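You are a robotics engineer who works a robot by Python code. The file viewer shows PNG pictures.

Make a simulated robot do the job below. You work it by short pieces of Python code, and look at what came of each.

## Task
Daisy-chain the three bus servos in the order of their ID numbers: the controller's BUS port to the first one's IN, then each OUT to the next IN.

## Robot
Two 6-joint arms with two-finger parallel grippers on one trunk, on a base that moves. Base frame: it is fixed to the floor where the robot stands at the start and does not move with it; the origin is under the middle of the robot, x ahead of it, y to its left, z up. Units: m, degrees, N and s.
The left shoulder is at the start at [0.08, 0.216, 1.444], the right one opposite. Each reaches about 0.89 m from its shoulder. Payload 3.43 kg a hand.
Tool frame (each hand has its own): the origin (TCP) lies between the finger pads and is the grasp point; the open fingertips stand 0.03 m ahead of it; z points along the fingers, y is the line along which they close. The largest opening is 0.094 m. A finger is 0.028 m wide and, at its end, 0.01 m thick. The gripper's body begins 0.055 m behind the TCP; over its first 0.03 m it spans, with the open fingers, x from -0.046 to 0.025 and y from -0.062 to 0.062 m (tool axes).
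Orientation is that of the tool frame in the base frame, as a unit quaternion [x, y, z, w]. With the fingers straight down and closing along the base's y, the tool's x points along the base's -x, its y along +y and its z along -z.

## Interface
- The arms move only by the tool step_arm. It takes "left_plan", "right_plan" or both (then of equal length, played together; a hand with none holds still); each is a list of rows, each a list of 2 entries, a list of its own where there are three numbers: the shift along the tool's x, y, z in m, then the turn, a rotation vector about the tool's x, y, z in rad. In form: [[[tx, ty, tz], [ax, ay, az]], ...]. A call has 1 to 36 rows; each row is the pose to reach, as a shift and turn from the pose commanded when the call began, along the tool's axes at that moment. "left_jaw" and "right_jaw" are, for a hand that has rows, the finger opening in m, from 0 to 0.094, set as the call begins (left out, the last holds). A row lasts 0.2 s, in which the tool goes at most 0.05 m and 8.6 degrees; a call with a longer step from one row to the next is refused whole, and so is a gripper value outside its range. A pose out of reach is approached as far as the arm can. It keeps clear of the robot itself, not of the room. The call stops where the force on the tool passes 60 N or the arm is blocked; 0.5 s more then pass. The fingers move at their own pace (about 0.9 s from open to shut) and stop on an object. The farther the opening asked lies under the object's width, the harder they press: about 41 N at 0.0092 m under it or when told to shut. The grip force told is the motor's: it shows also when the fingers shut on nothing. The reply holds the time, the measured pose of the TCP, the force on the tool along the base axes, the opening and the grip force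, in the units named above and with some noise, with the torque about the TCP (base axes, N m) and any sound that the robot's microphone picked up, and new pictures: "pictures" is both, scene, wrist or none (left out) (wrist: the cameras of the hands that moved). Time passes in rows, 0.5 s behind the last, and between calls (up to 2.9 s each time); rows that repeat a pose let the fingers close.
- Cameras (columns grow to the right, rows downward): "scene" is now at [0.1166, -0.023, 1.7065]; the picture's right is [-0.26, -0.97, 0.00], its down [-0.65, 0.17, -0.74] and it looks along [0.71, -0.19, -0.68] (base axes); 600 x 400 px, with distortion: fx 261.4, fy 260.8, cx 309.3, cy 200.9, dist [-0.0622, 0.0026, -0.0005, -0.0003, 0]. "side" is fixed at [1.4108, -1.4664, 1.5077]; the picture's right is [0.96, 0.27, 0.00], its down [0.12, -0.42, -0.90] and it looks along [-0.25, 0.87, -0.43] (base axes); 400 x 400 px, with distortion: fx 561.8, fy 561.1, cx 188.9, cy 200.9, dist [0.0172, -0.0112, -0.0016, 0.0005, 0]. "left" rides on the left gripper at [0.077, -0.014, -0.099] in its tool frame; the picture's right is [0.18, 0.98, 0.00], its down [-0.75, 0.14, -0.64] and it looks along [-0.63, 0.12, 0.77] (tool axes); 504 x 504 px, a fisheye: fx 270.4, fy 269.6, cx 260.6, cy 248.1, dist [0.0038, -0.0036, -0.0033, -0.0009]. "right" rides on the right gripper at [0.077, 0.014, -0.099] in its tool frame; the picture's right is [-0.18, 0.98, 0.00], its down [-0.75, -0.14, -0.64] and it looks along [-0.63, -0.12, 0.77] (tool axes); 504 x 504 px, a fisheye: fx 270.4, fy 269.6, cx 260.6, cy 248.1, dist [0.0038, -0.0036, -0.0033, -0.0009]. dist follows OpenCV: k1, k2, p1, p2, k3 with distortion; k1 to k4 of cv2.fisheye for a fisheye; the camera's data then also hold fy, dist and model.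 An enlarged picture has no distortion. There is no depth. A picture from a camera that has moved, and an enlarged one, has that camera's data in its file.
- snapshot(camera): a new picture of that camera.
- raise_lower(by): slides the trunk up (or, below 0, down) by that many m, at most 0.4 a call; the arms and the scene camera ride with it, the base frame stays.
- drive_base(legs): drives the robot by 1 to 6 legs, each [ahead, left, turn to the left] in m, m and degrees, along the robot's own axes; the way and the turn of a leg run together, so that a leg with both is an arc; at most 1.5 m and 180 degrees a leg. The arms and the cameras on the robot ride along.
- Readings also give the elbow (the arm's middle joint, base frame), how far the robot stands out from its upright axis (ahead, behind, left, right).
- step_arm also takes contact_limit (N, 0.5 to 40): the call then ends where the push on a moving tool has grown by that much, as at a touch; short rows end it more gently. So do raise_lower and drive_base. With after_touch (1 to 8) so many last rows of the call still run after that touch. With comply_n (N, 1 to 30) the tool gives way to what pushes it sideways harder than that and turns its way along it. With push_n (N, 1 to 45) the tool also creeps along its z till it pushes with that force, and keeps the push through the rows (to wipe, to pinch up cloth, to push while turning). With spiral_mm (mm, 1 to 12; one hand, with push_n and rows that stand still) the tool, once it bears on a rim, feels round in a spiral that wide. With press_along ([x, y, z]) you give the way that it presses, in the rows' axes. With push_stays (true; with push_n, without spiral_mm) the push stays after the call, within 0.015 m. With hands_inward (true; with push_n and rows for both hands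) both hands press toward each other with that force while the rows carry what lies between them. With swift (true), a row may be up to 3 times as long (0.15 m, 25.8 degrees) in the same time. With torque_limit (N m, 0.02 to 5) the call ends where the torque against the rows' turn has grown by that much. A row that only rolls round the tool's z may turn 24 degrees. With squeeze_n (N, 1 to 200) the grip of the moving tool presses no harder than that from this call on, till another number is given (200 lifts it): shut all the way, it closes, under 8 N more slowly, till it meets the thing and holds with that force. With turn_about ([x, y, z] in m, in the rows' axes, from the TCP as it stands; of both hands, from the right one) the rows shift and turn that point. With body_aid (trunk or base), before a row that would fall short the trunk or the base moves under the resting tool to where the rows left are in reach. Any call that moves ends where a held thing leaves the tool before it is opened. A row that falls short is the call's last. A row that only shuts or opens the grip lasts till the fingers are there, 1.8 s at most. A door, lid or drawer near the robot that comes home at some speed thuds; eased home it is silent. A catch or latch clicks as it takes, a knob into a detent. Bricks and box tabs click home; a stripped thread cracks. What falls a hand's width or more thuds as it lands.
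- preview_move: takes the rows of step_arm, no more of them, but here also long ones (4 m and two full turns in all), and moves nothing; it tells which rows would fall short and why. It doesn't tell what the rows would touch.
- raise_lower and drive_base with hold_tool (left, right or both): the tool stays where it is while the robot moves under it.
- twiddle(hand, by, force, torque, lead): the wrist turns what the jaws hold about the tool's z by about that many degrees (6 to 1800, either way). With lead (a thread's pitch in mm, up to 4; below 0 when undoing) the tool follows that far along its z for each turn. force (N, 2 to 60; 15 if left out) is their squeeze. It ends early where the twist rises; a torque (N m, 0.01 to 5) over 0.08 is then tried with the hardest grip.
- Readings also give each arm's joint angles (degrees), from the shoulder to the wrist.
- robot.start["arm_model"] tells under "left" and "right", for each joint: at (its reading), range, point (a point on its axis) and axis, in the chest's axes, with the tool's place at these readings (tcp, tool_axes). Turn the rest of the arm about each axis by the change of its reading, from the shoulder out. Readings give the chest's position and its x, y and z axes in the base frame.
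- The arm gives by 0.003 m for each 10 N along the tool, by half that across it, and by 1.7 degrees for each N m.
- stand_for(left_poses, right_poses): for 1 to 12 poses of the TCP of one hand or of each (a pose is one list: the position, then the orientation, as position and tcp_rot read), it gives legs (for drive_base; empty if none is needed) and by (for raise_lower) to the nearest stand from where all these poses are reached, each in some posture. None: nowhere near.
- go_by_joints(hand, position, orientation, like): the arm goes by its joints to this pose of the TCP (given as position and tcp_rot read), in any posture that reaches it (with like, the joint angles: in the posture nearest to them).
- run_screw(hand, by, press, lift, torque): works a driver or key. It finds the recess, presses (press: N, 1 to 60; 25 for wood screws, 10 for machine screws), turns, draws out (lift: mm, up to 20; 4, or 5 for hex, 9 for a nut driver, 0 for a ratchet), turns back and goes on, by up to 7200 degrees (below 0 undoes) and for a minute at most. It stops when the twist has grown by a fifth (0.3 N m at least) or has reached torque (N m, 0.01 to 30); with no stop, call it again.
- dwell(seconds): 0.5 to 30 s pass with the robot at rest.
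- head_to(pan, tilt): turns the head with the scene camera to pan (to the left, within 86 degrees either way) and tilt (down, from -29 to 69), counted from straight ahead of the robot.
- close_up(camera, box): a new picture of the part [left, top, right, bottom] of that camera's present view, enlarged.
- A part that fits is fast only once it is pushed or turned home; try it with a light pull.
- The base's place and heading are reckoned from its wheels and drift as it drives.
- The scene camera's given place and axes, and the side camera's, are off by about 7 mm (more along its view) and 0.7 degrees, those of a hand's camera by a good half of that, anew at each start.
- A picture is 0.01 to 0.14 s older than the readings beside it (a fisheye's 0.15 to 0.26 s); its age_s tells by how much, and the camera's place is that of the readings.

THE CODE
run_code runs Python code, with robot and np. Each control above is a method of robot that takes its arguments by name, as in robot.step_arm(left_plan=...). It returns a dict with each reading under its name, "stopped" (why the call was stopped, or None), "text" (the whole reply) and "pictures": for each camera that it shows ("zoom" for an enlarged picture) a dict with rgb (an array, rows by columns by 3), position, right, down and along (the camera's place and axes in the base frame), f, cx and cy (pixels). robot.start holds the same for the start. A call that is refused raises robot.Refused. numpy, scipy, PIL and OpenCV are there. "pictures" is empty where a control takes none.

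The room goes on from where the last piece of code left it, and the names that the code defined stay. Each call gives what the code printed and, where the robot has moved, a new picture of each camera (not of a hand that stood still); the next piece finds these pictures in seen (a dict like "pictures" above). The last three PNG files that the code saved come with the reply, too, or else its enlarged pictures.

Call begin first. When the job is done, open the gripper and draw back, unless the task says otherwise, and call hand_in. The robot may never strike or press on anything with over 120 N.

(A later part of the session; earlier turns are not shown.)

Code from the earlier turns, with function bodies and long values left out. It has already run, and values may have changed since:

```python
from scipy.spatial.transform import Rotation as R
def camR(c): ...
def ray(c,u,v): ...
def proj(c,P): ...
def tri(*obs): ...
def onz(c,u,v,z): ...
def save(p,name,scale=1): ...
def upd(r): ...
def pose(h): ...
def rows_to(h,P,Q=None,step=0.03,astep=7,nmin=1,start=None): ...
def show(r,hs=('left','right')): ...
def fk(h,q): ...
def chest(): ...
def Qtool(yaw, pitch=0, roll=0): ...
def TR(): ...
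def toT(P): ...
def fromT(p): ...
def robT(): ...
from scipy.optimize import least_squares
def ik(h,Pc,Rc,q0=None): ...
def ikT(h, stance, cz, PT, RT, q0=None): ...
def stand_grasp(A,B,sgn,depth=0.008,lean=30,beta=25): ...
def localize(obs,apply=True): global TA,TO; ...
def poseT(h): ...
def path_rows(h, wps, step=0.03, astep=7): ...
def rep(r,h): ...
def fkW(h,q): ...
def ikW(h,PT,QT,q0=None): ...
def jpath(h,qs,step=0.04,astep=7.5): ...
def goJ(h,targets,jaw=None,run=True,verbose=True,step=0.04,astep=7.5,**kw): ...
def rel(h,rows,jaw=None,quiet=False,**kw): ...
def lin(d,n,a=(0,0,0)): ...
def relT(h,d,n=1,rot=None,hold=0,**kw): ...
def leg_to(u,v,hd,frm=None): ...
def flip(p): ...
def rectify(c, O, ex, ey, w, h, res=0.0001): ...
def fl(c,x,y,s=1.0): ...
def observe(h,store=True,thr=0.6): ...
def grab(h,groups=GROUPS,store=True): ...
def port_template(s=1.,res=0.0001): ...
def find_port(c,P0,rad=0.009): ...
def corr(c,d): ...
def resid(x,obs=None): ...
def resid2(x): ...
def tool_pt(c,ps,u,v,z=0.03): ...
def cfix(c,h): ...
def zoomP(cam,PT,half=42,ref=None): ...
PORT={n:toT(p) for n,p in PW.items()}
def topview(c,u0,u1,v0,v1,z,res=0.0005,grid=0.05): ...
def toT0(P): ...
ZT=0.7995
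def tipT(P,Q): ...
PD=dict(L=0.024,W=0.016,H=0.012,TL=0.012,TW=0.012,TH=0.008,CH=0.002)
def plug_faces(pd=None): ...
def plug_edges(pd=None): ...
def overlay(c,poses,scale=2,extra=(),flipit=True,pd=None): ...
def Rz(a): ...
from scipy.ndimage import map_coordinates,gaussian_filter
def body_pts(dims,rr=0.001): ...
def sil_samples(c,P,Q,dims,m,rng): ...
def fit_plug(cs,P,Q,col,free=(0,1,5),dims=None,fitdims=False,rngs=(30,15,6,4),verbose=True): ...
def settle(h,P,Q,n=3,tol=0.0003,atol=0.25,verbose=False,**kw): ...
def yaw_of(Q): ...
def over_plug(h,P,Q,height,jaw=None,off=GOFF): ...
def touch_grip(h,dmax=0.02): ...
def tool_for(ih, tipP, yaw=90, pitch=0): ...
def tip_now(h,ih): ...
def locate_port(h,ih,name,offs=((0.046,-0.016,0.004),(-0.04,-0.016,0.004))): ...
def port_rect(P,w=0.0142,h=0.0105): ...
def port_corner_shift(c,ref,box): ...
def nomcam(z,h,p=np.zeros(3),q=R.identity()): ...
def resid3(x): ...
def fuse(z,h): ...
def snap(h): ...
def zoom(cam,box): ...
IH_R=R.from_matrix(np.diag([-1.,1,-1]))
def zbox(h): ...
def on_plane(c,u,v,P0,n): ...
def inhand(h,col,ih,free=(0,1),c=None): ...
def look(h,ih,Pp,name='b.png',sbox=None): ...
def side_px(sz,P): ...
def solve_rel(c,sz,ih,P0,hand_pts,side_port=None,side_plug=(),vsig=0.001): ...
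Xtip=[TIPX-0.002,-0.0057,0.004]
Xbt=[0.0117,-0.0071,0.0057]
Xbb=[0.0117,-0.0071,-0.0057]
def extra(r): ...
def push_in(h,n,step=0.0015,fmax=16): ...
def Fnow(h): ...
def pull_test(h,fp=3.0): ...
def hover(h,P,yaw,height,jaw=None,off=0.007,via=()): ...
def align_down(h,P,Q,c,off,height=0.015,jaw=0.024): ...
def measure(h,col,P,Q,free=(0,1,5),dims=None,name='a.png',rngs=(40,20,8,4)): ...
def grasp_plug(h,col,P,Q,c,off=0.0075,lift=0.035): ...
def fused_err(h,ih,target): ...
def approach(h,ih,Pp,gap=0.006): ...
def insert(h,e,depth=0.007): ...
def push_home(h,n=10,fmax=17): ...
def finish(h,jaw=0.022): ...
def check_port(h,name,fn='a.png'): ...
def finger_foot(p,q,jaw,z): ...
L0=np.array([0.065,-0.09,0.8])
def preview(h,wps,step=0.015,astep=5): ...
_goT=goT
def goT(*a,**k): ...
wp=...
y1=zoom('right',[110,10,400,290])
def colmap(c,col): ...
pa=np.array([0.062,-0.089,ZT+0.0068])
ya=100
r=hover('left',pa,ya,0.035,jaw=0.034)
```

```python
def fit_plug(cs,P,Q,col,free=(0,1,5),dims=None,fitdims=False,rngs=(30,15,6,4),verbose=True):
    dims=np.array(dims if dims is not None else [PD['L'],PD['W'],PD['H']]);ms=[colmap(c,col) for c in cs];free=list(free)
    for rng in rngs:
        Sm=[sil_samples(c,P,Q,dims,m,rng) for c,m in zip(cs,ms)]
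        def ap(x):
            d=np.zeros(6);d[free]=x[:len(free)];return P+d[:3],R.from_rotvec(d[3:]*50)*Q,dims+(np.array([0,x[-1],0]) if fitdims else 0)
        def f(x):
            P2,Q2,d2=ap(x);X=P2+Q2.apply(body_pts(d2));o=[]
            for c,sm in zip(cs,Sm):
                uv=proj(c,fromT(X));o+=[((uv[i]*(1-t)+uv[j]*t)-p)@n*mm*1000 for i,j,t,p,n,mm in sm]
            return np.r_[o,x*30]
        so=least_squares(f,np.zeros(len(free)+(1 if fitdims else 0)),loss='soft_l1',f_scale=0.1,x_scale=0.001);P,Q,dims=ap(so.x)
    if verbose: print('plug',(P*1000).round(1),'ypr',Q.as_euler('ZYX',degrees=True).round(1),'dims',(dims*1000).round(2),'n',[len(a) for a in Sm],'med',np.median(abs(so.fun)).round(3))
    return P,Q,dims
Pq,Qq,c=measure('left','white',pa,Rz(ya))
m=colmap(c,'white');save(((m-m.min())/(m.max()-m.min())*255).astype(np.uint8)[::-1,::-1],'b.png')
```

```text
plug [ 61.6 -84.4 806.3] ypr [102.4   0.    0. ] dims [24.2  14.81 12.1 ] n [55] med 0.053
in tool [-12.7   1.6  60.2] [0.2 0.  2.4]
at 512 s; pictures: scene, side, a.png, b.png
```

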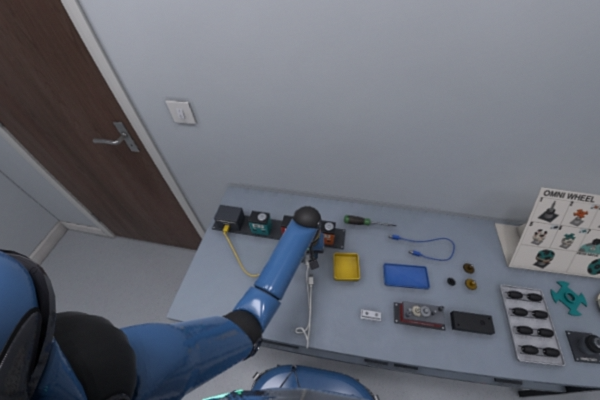

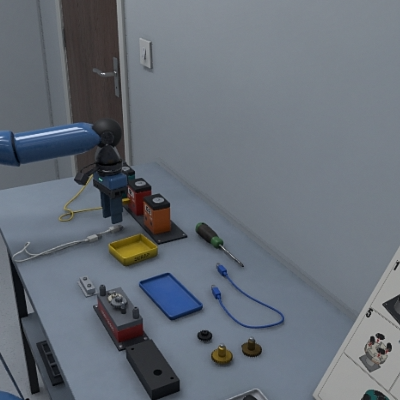

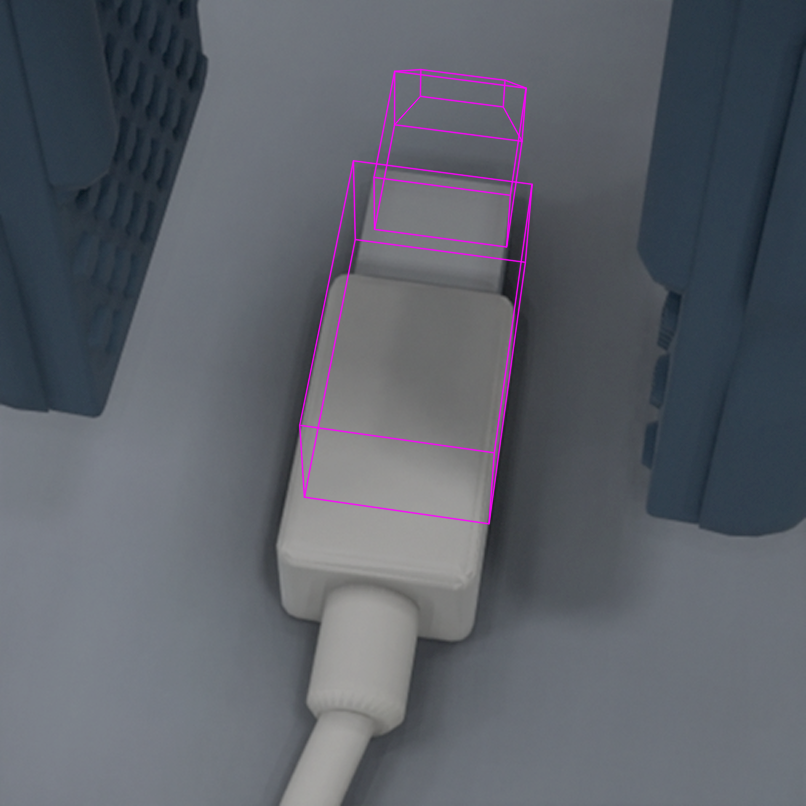

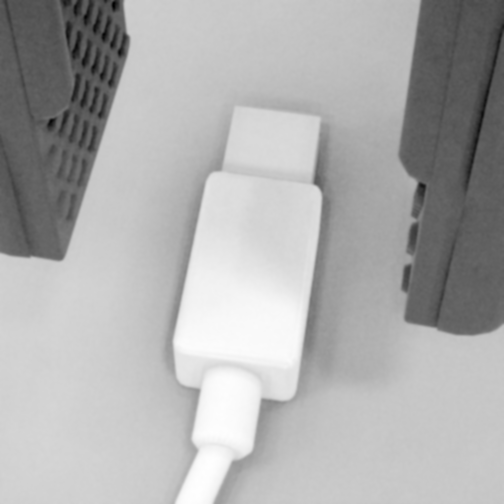

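```python
Pq,Qq,c=measure('left','white',np.array([0.0635,-0.0937,ZT+0.0068]),Rz(101.5),rngs=(15,8,4),name='b.png')
ihW=grasp_plug('left','white',Pq,Qq,c)
```

```text
plug [ 63.8 -94.4 806.3] ypr [102.1   0.    0. ] dims [24.2  14.83 12.1 ] n [83] med 0.006
in tool [-2.4  1.1 60.2] [0.2 0.  2.1]
plug [ 64.4 -94.8 806.3] ypr [102.2   0.    0. ] dims [24.2  14.82 12.1 ] n [93] med 0.002
in tool [-6.6 -0.9 39.9] [ 0.2 -0.   0.1]
STOPPED stopped in row 16 (left hand): the force on the tool changed by as much as was asked; the commanded pose now lies on the row's line, as far along as the tool got
left T [ 0.0655 -0.1004  0.8287] F [0.  0.8 1.3] M [ 0.01 -0.02  0.  ] open 0.0259 0.1 J [-17.1, 13.4, 0.0, 77.3, 0.1, -90.7, 29.0] []
tip z at touch 0.7987002400710612
left T [ 0.0669 -0.1021  0.8303] F [-0.7  0.4 -0.2] M [-0.03  0.   -0.04] open 0.0138 41.5 J [-17.1, 13.3, 0.0, 77.5, 0.1, -90.8, 29.0] []
in tool [-7.8   0.17 23.7 ] [0. 0. 0.]
at 522 s; pictures: scene, left, side, b.png, a.png, c.png
```

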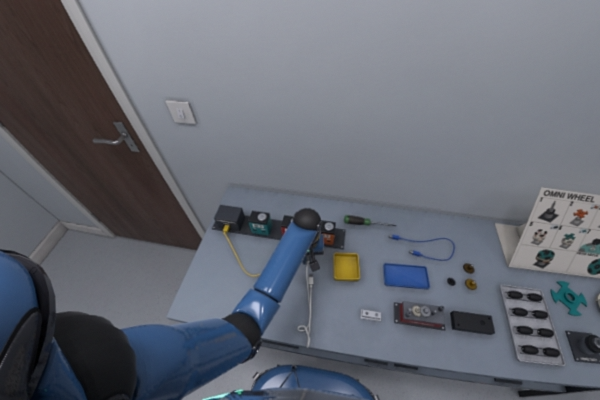

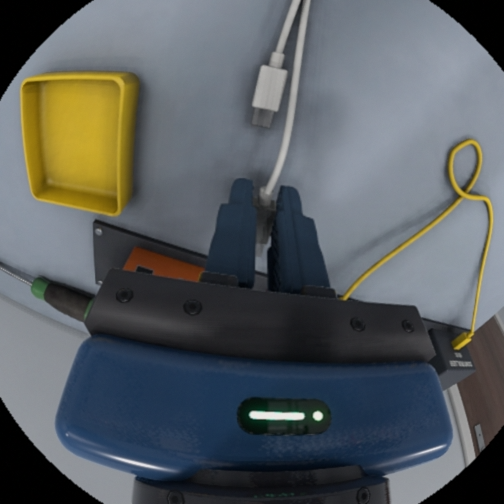

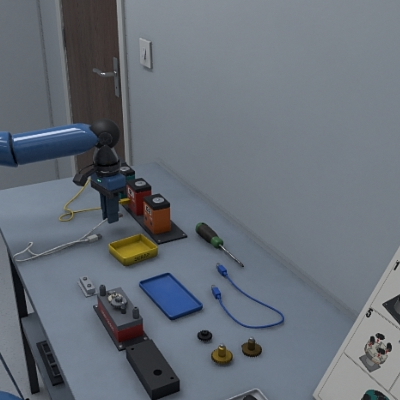

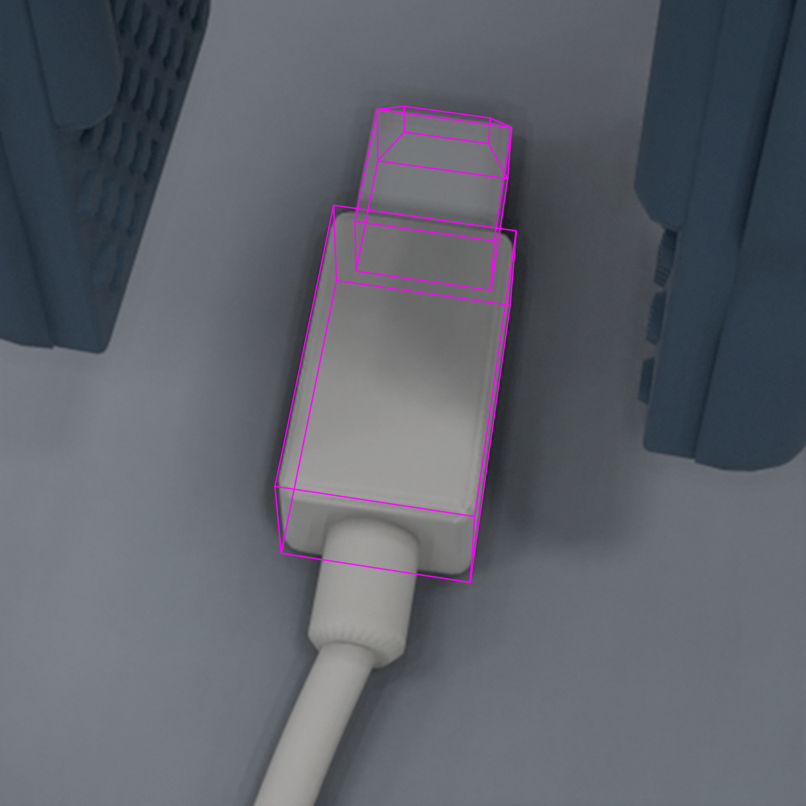

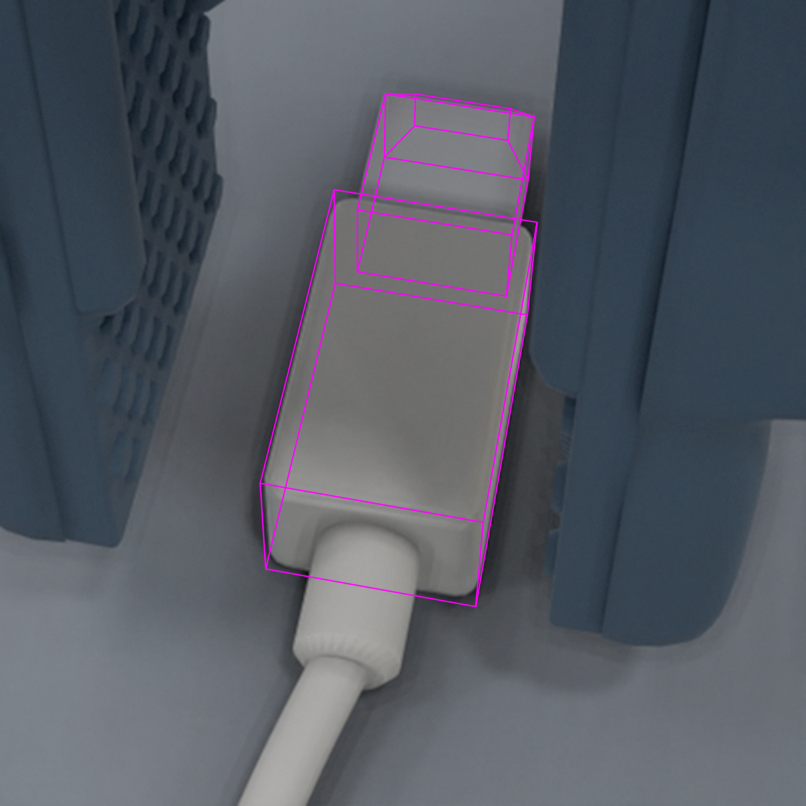

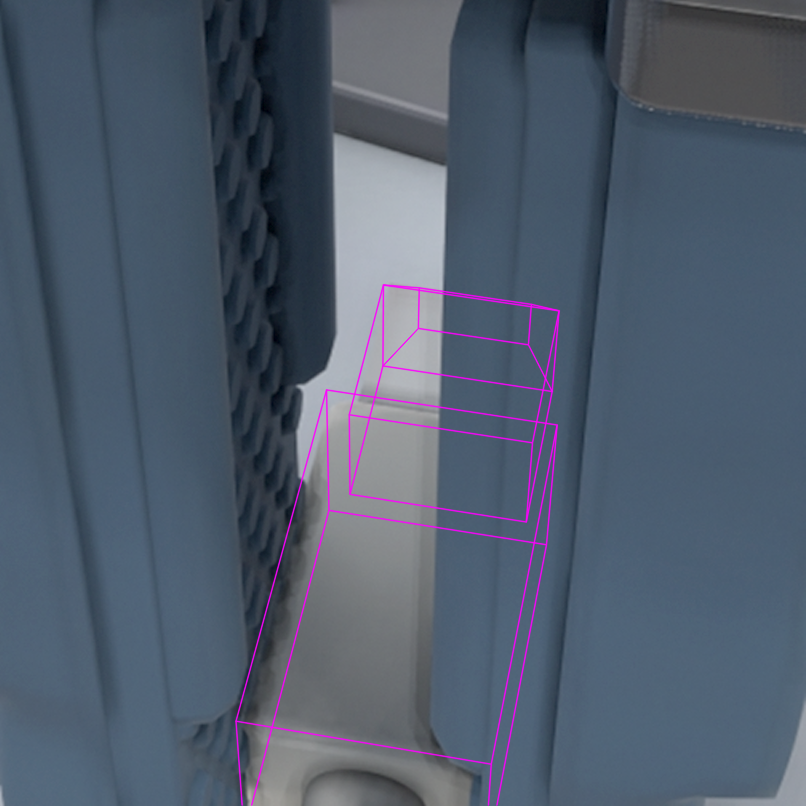

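```python
for n in PORT: PORT[n]=PORT[n]+[0.001,-0.0006,0.0003]
ihW=(np.array([-0.0076,-0.0001,0.0237]),IH_R)
r=goT('left',tool_for(ihW,PORT['OUT1']+[0.02,-0.045,0.004]),step=0.012,astep=5)
c,sz=approach('left',ihW,PORT['OUT1'])
```

```text
left T [ 0.0251 -0.0928  0.8591] F [-0.1  0.   0.1] M [ 0.01  0.02 -0.01] open 0.0138 41.1 J [-11.8, 12.8, 0.0, 83.5, -0.2, -96.2, 11.9] []
left T [ 0.0045 -0.0572  0.8569] F [-0.1 -0.2 -0.4] M [-0.02  0.02  0.  ] open 0.0138 40.8 J [-8.4, 18.2, 0.0, 75.4, -0.1, -93.5, 8.1] []
left T [ 0.0057 -0.052   0.8571] F [-0.6 -0.2  0.6] M [-0.   -0.01  0.03] open 0.0138 41.2 J [-8.4, 19.1, 0.0, 73.9, -0.1, -92.9, 8.6] []
tip-port [-0.24 -6.41  0.55] plug ypr [90.26 -0.02  0.11]
at 527 s; pictures: scene, left, side, b.png
```

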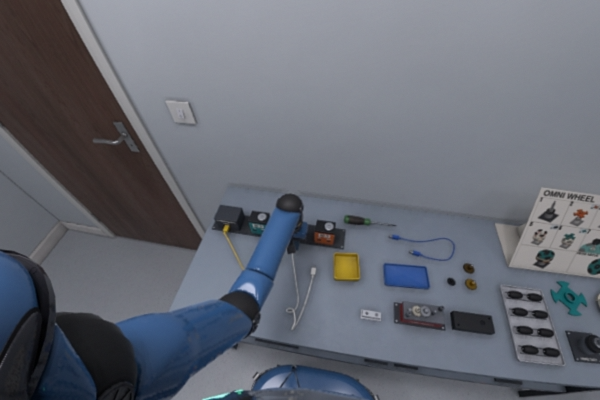

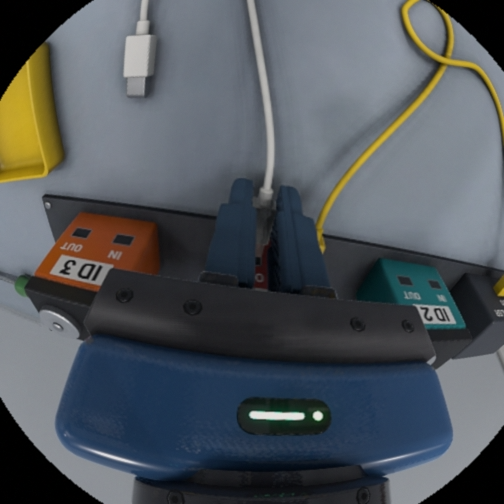

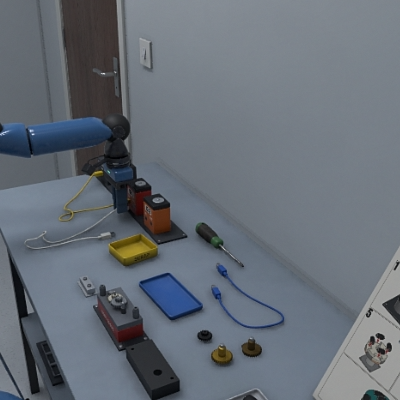

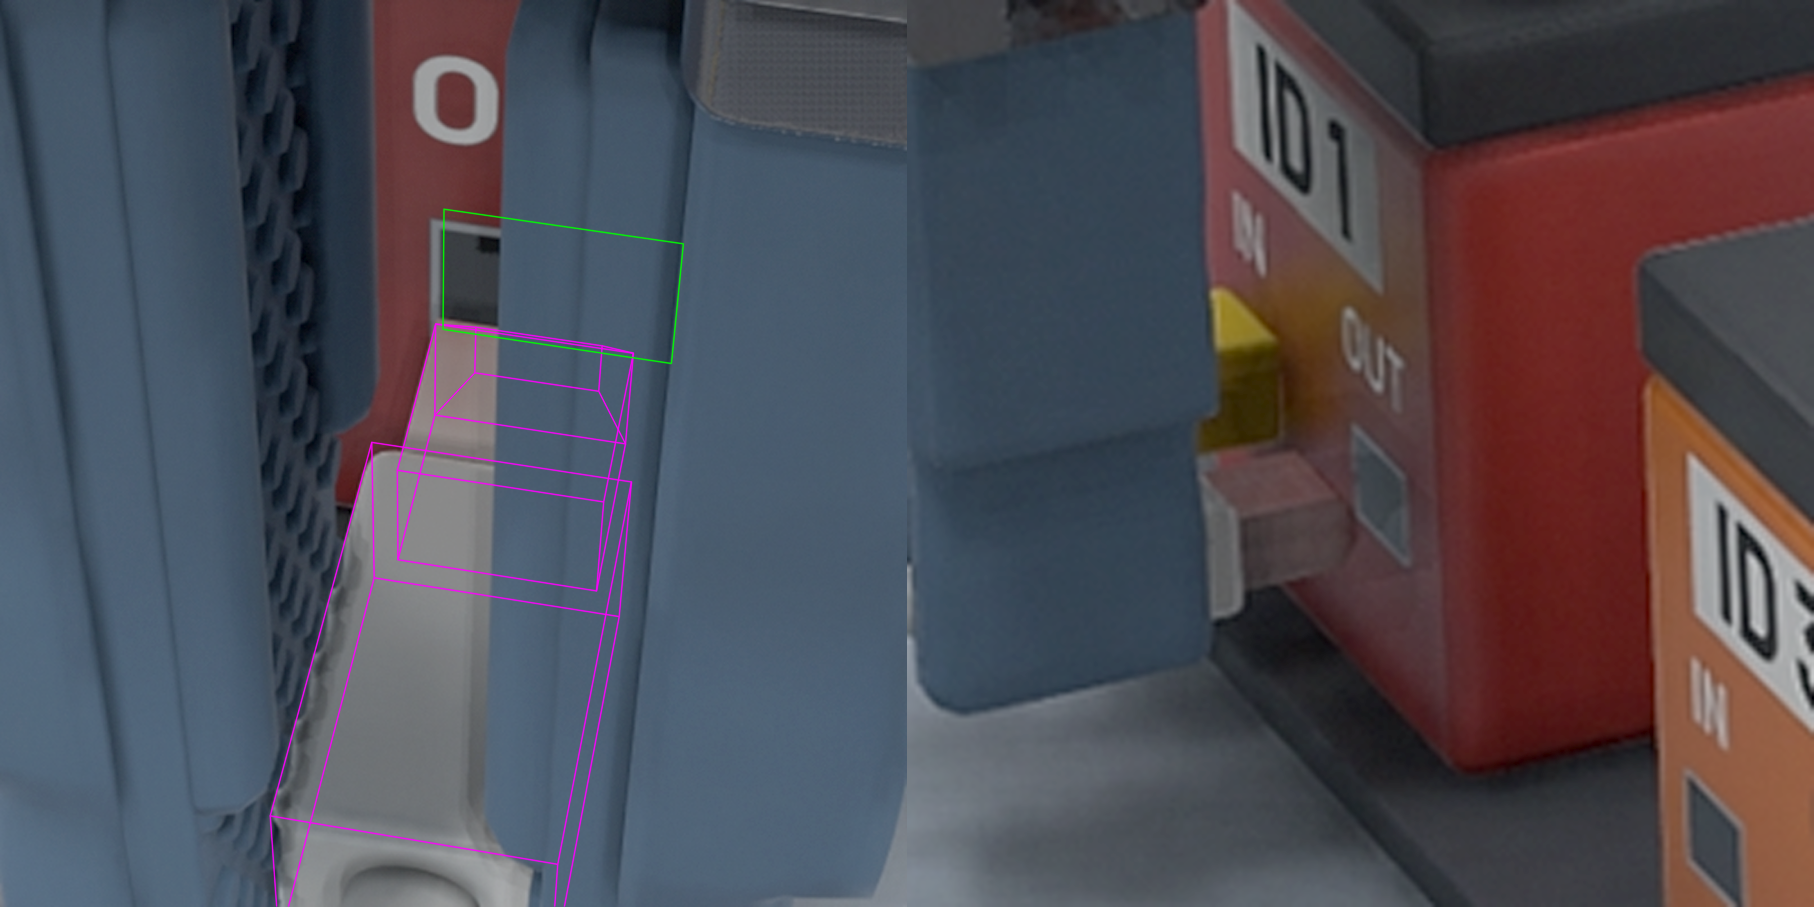

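```python
P_,e=solve_rel(c,sz,ihW,PORT['OUT1'],[((-1,1),(431,219))],(1381,495),[(Xtip,(1338,497)),(Xbt,(1238,515)),(Xbb,(1244,610))],vsig=0.001)
r=insert('left',e-[0,0,0.0003])
if not r['stopped']: ok=push_home('left')
c,sz=look('left',ihW,PORT['OUT1'])
```

```text
port [  4.53 -15.01 832.75] tip-port [ 0.24 -4.94 -0.02] res [ 0.1  0.2  0.3  0.3  0.2  0.1 -0.2 -1.1 -0.4  0.7 -1.5  0.   0. ]
left T [ 0.0047 -0.0492  0.8569] F [ 0.4 -1.4 -0.6] M [0.02 0.01 0.  ] open 0.0138 40.6 J [-8.2, 19.8, 0.0, 72.9, 0.1, -93.1, 8.3] []
left T [ 0.0065 -0.0426  0.8565] F [ 0.9 -4.5  1.7] M [-0.03 -0.06  0.  ] open 0.0138 41.3 J [-8.0, 21.4, 0.0, 70.4, 0.1, -92.5, 8.2] []
[]
[  4.2 -40.1 857.2] F [ 1.3 -3.2 -1.8] M [-0.1  -0.03 -0.05] []
[  4.2 -39.8 857.2] F [ 1.7 -4.3 -1. ] M [-0.06 -0.02 -0.03] []
[  4.8 -39.2 856.9] F [ 0.6 -7.2  2.2] M [-0.08  0.   -0.04] []
[  4.8 -38.8 857. ] F [ 0.5 -8.6  1.7] M [-0.07  0.03  0.01] []
[  5.  -37.4 856. ] F [ 0.3 -9.9  2.4] M [-0.11 -0.01  0.05] []
[  6.2 -34.3 856.8] F [ 0.1 -7.3  0.1] M [-0.18  0.    0.01] []
[  4.  -34.5 856.9] F [-0.7 -8.3 -1. ] M [-0.21  0.02 -0.02] ['heard: snap']
[  4.  -33.8 856.9] F [ 0.2 -8.3 -0.5] M [-0.21 -0.   -0.02] []
[  4.2 -33.2 856.6] F [  0.7 -11.6   0.7] M [-0.25 -0.   -0.01] []
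snap True
tip-port [ 0.09 12.02 -0.16] plug ypr [90.14  1.33  0.09]
at 542 s; pictures: scene, left, side, b.png
```

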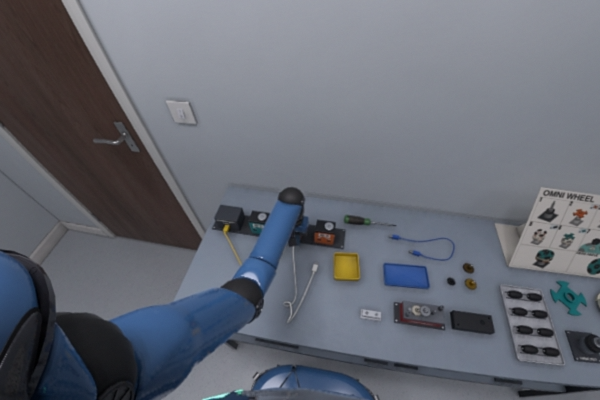

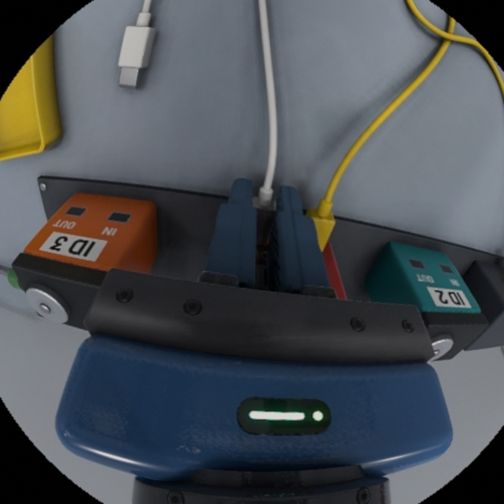

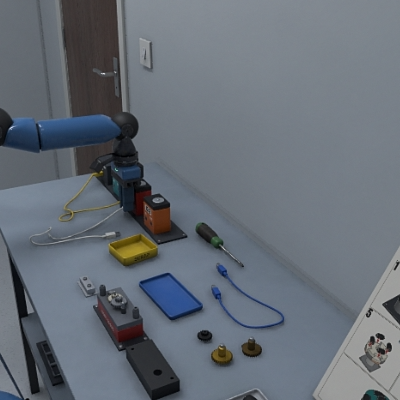

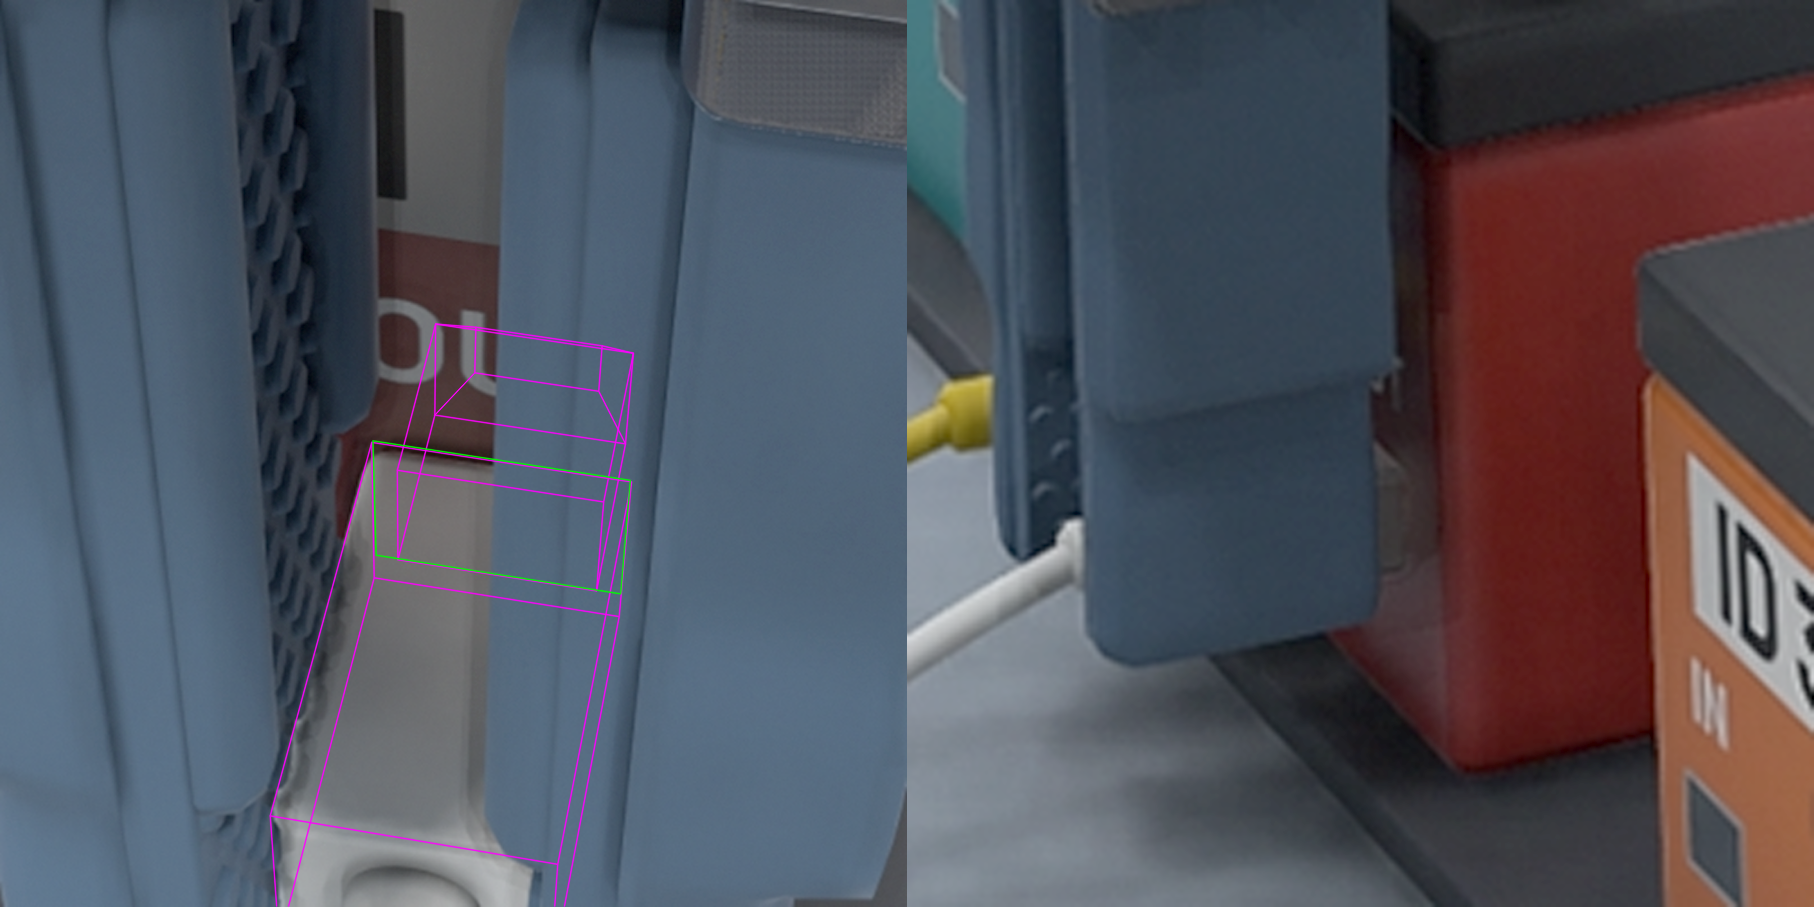

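```python
r=push_in('left',1)
finish('left');check_port('left','OUT1','c.png')
L=snap('left');save(overlay(L,[],scale=1.5,flipit=False),'b.png')
```

```text
[  4.2 -33.  856.7] F [ -1.3 -16.3   1.8] M [-0.28  0.05 -0.03] []
 relaxed [  4.2 -33.4 856.3] [ 0.7 -3.3 -1.9]
 pull [  4.1 -33.5 856.2] [ 0.4  0.1 -1.2] []
 pull [  4.2 -33.5 856.2] [-0.5  2.1 -2.5] []
 pull [  4.2 -33.7 856.1] [-0.6  4.3 -2.7] []
 rest [  4.2 -33.6 856.2] [-0.3  0.8 -0.8]
at 552 s; pictures: scene, left, side, c.png, b.png
```

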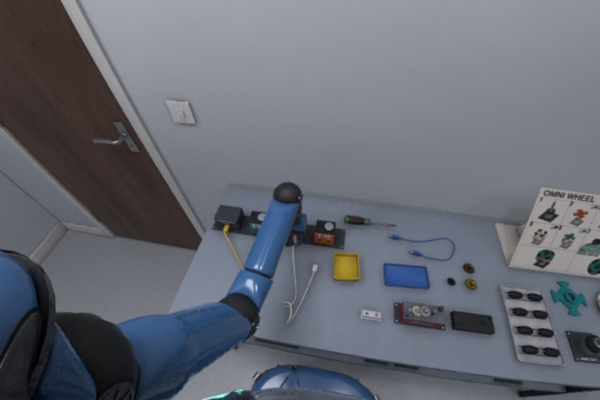

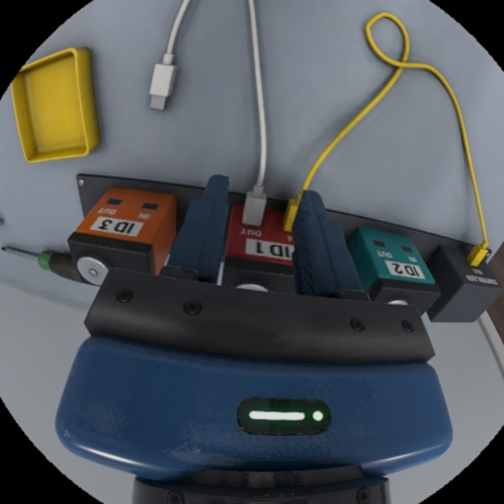

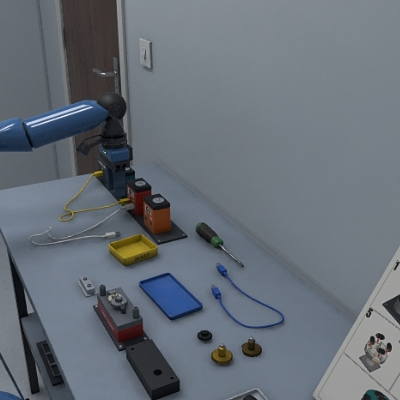

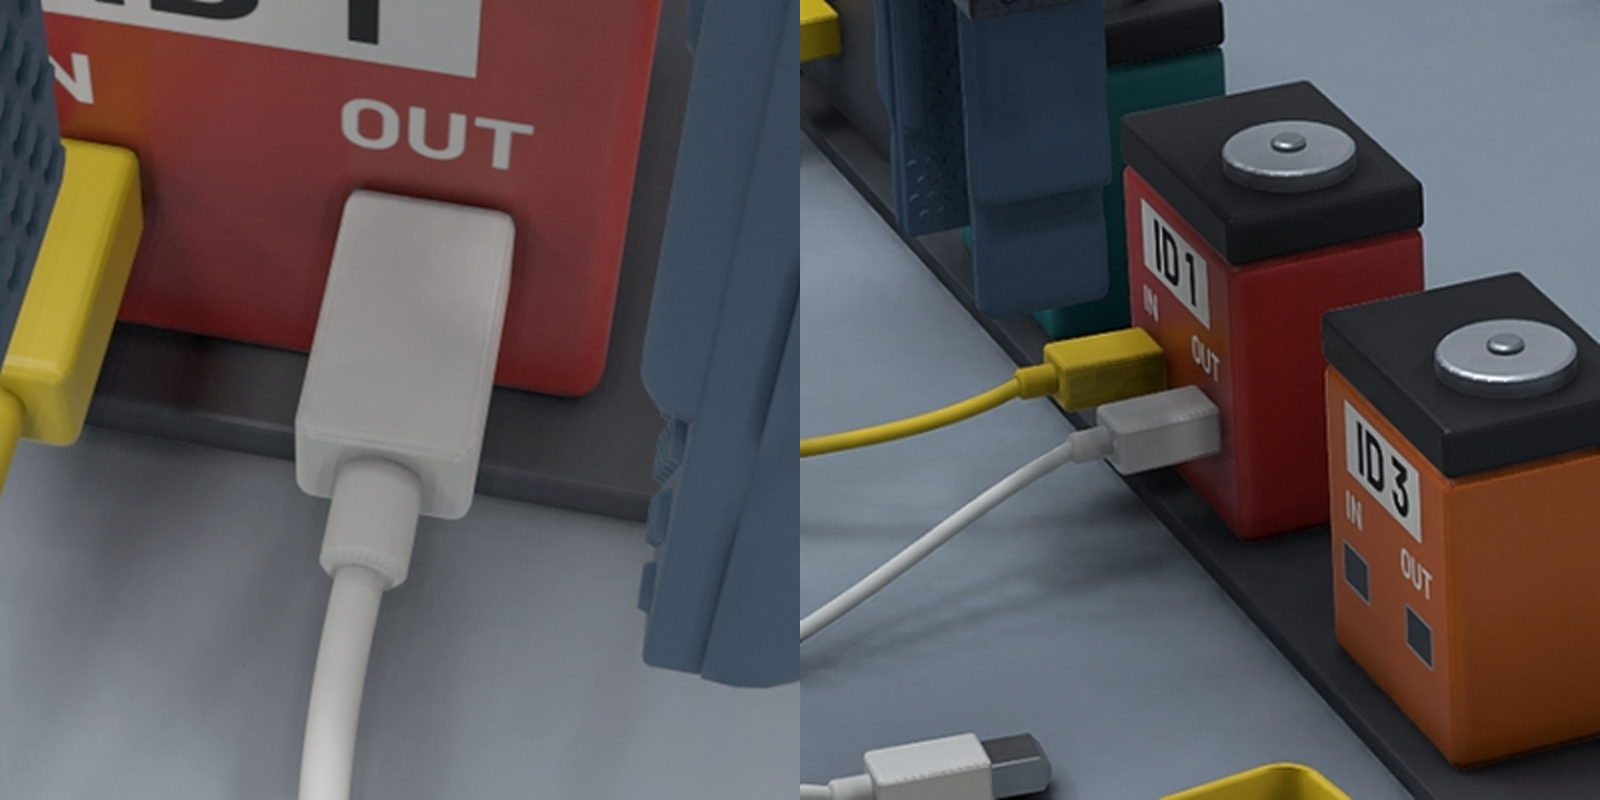

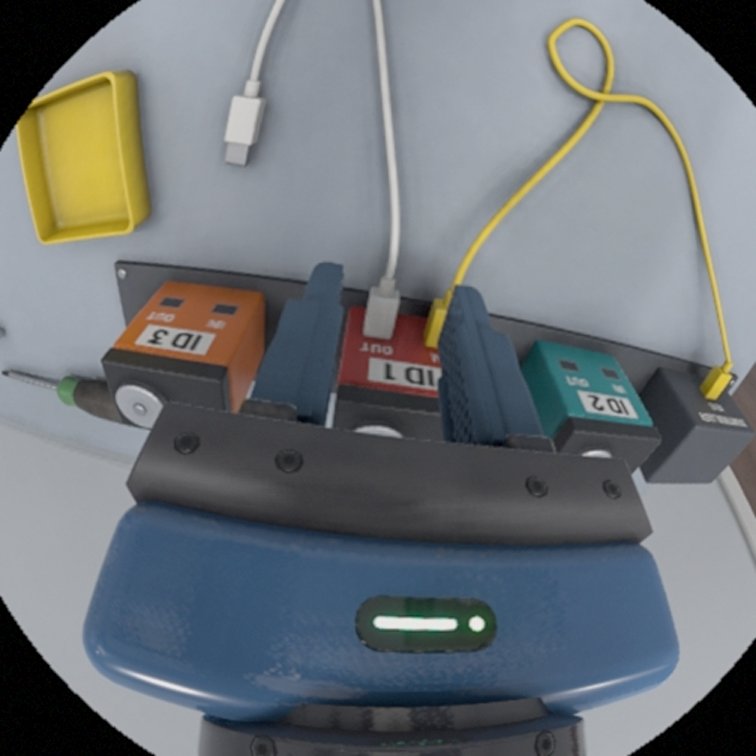

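```python
pb=toT(onz(L,163,80.5,ZT+0.010));pt=toT(onz(L,157.5,103,ZT+0.009));pr=toT(onz(L,168,59,ZT+0.008));yb=np.degrees(np.arctan2(*(pt-pr)[1::-1]));print(pb,yb)
pb[2]=ZT+0.0068
r=hover('left',pb,yb,0.035,jaw=0.034,via=[(np.array([0.05,-0.11,0.91]),Qtool(90))])
Pq,Qq,c=measure('left','white',pb,Rz(yb),rngs=(22,10,4))
```

```text
[ 0.0902 -0.112   0.8095] 82.30427273028684
left T [ 0.0904 -0.1184  0.8649] F [ 0.1 -0.4  0.7] M [-0.   -0.01 -0.02] open 0.0335 0.1 J [-20.8, 11.6, 0.0, 85.8, 0.2, -97.6, 13.0] []
plug [  92.1 -113.3  806.3] ypr [83.4  0.   0. ] dims [24.2  14.92 12.1 ] n [84] med 0.003
in tool [-6.3 -0.7 58.5] [ 0.2 -0.2  1.2]
at 555 s; pictures: scene, left, side, a.png
```

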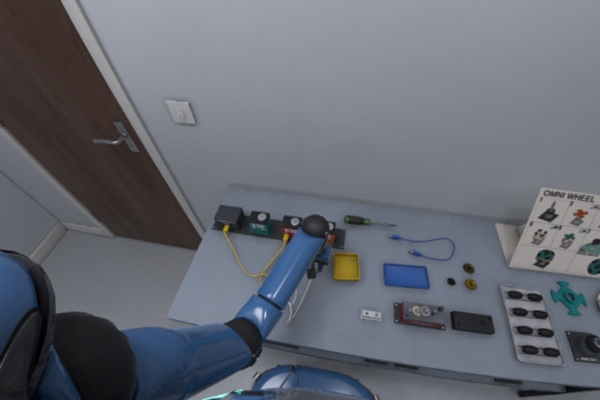

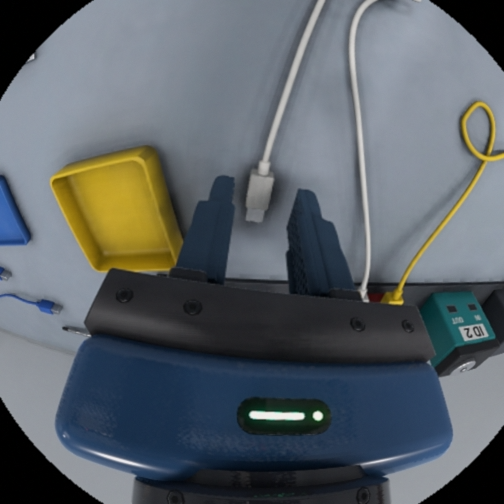

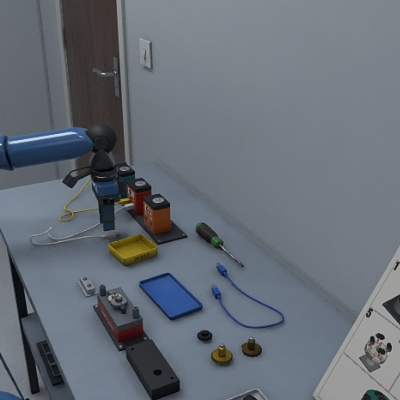

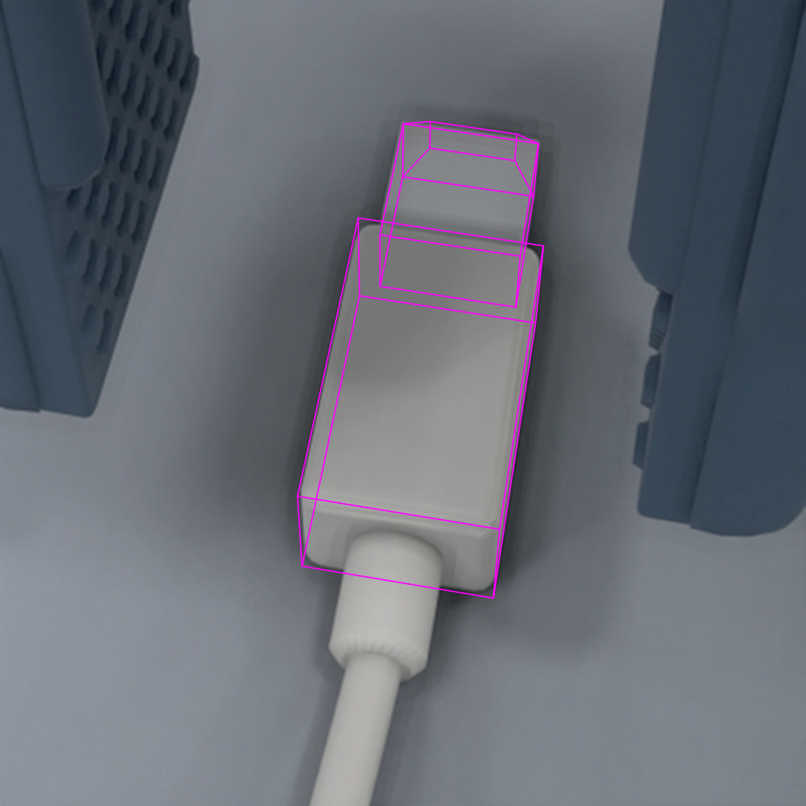

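```python
ihW=grasp_plug('left','white',Pq,Qq,c,lift=0.06)
ihW=(np.array([ihW[0][0],-0.0001,0.0237]),IH_R)
r=goT('left',[tool_for(ihW,[-0.02,-0.1,0.875]),tool_for(ihW,[-0.135,-0.07,0.86]),tool_for(ihW,PORT['IN2']+[0,-0.04,0.006])],step=0.011,astep=5)
c,sz=approach('left',ihW,PORT['IN2'])
```

```text
plug [  92.2 -114.9  806.3] ypr [83.5  0.   0. ] dims [24.2  14.86 12.1 ] n [93] med 0.002
in tool [-7.  -0.1 39.8] [0.  0.2 0.2]
STOPPED stopped in row 16 (left hand): the force on the tool changed by as much as was asked; the commanded pose now lies on the row's line, as far along as the tool got
left T [ 0.0918 -0.1204  0.8298] F [-0.8  0.5  0.3] M [ 0.01 -0.01 -0.01] open 0.0256 0.3 J [-21.1, 11.5, 0.0, 79.9, 0.0, -91.3, 14.8] []
tip z at touch 0.7998002402272552
left T [ 0.0894 -0.1213  0.8298] F [0.1 0.7 0. ] M [ 0.01 -0.01 -0.01] open 0.0138 41.4 J [-21.0, 11.4, 0.0, 80.1, -0.1, -91.3, 14.7] []
in tool [-7.4   0.11 23.7 ] [0. 0. 0.]
left T [-0.1519 -0.0856  0.8631] F [-0.4  0.7 -0.5] M [ 0.03 -0.   -0.01] open 0.0134 41.0 J [11.4, 14.0, 0.0, 82.5, -0.1, -96.4, -11.8] []
left T [-0.1474 -0.0583  0.856 ] F [-0.5  0.1  0.3] M [-0.01  0.01  0.02] open 0.0134 41.1 J [10.3, 18.6, 0.0, 74.7, -0.1, -93.3, -10.2] []
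left T [-0.1488 -0.0508  0.8551] F [-0.4 -0.4  0. ] M [0.01 0.01 0.02] open 0.0134 40.7 J [10.2, 20.0, 0.0, 72.3, -0.1, -92.4, -10.7] []
tip-port [ 0.59 -5.24 -0.86] plug ypr [89.65  0.11  0.11]
at 573 s; pictures: scene, left, side, a.png, c.png, b.png
```

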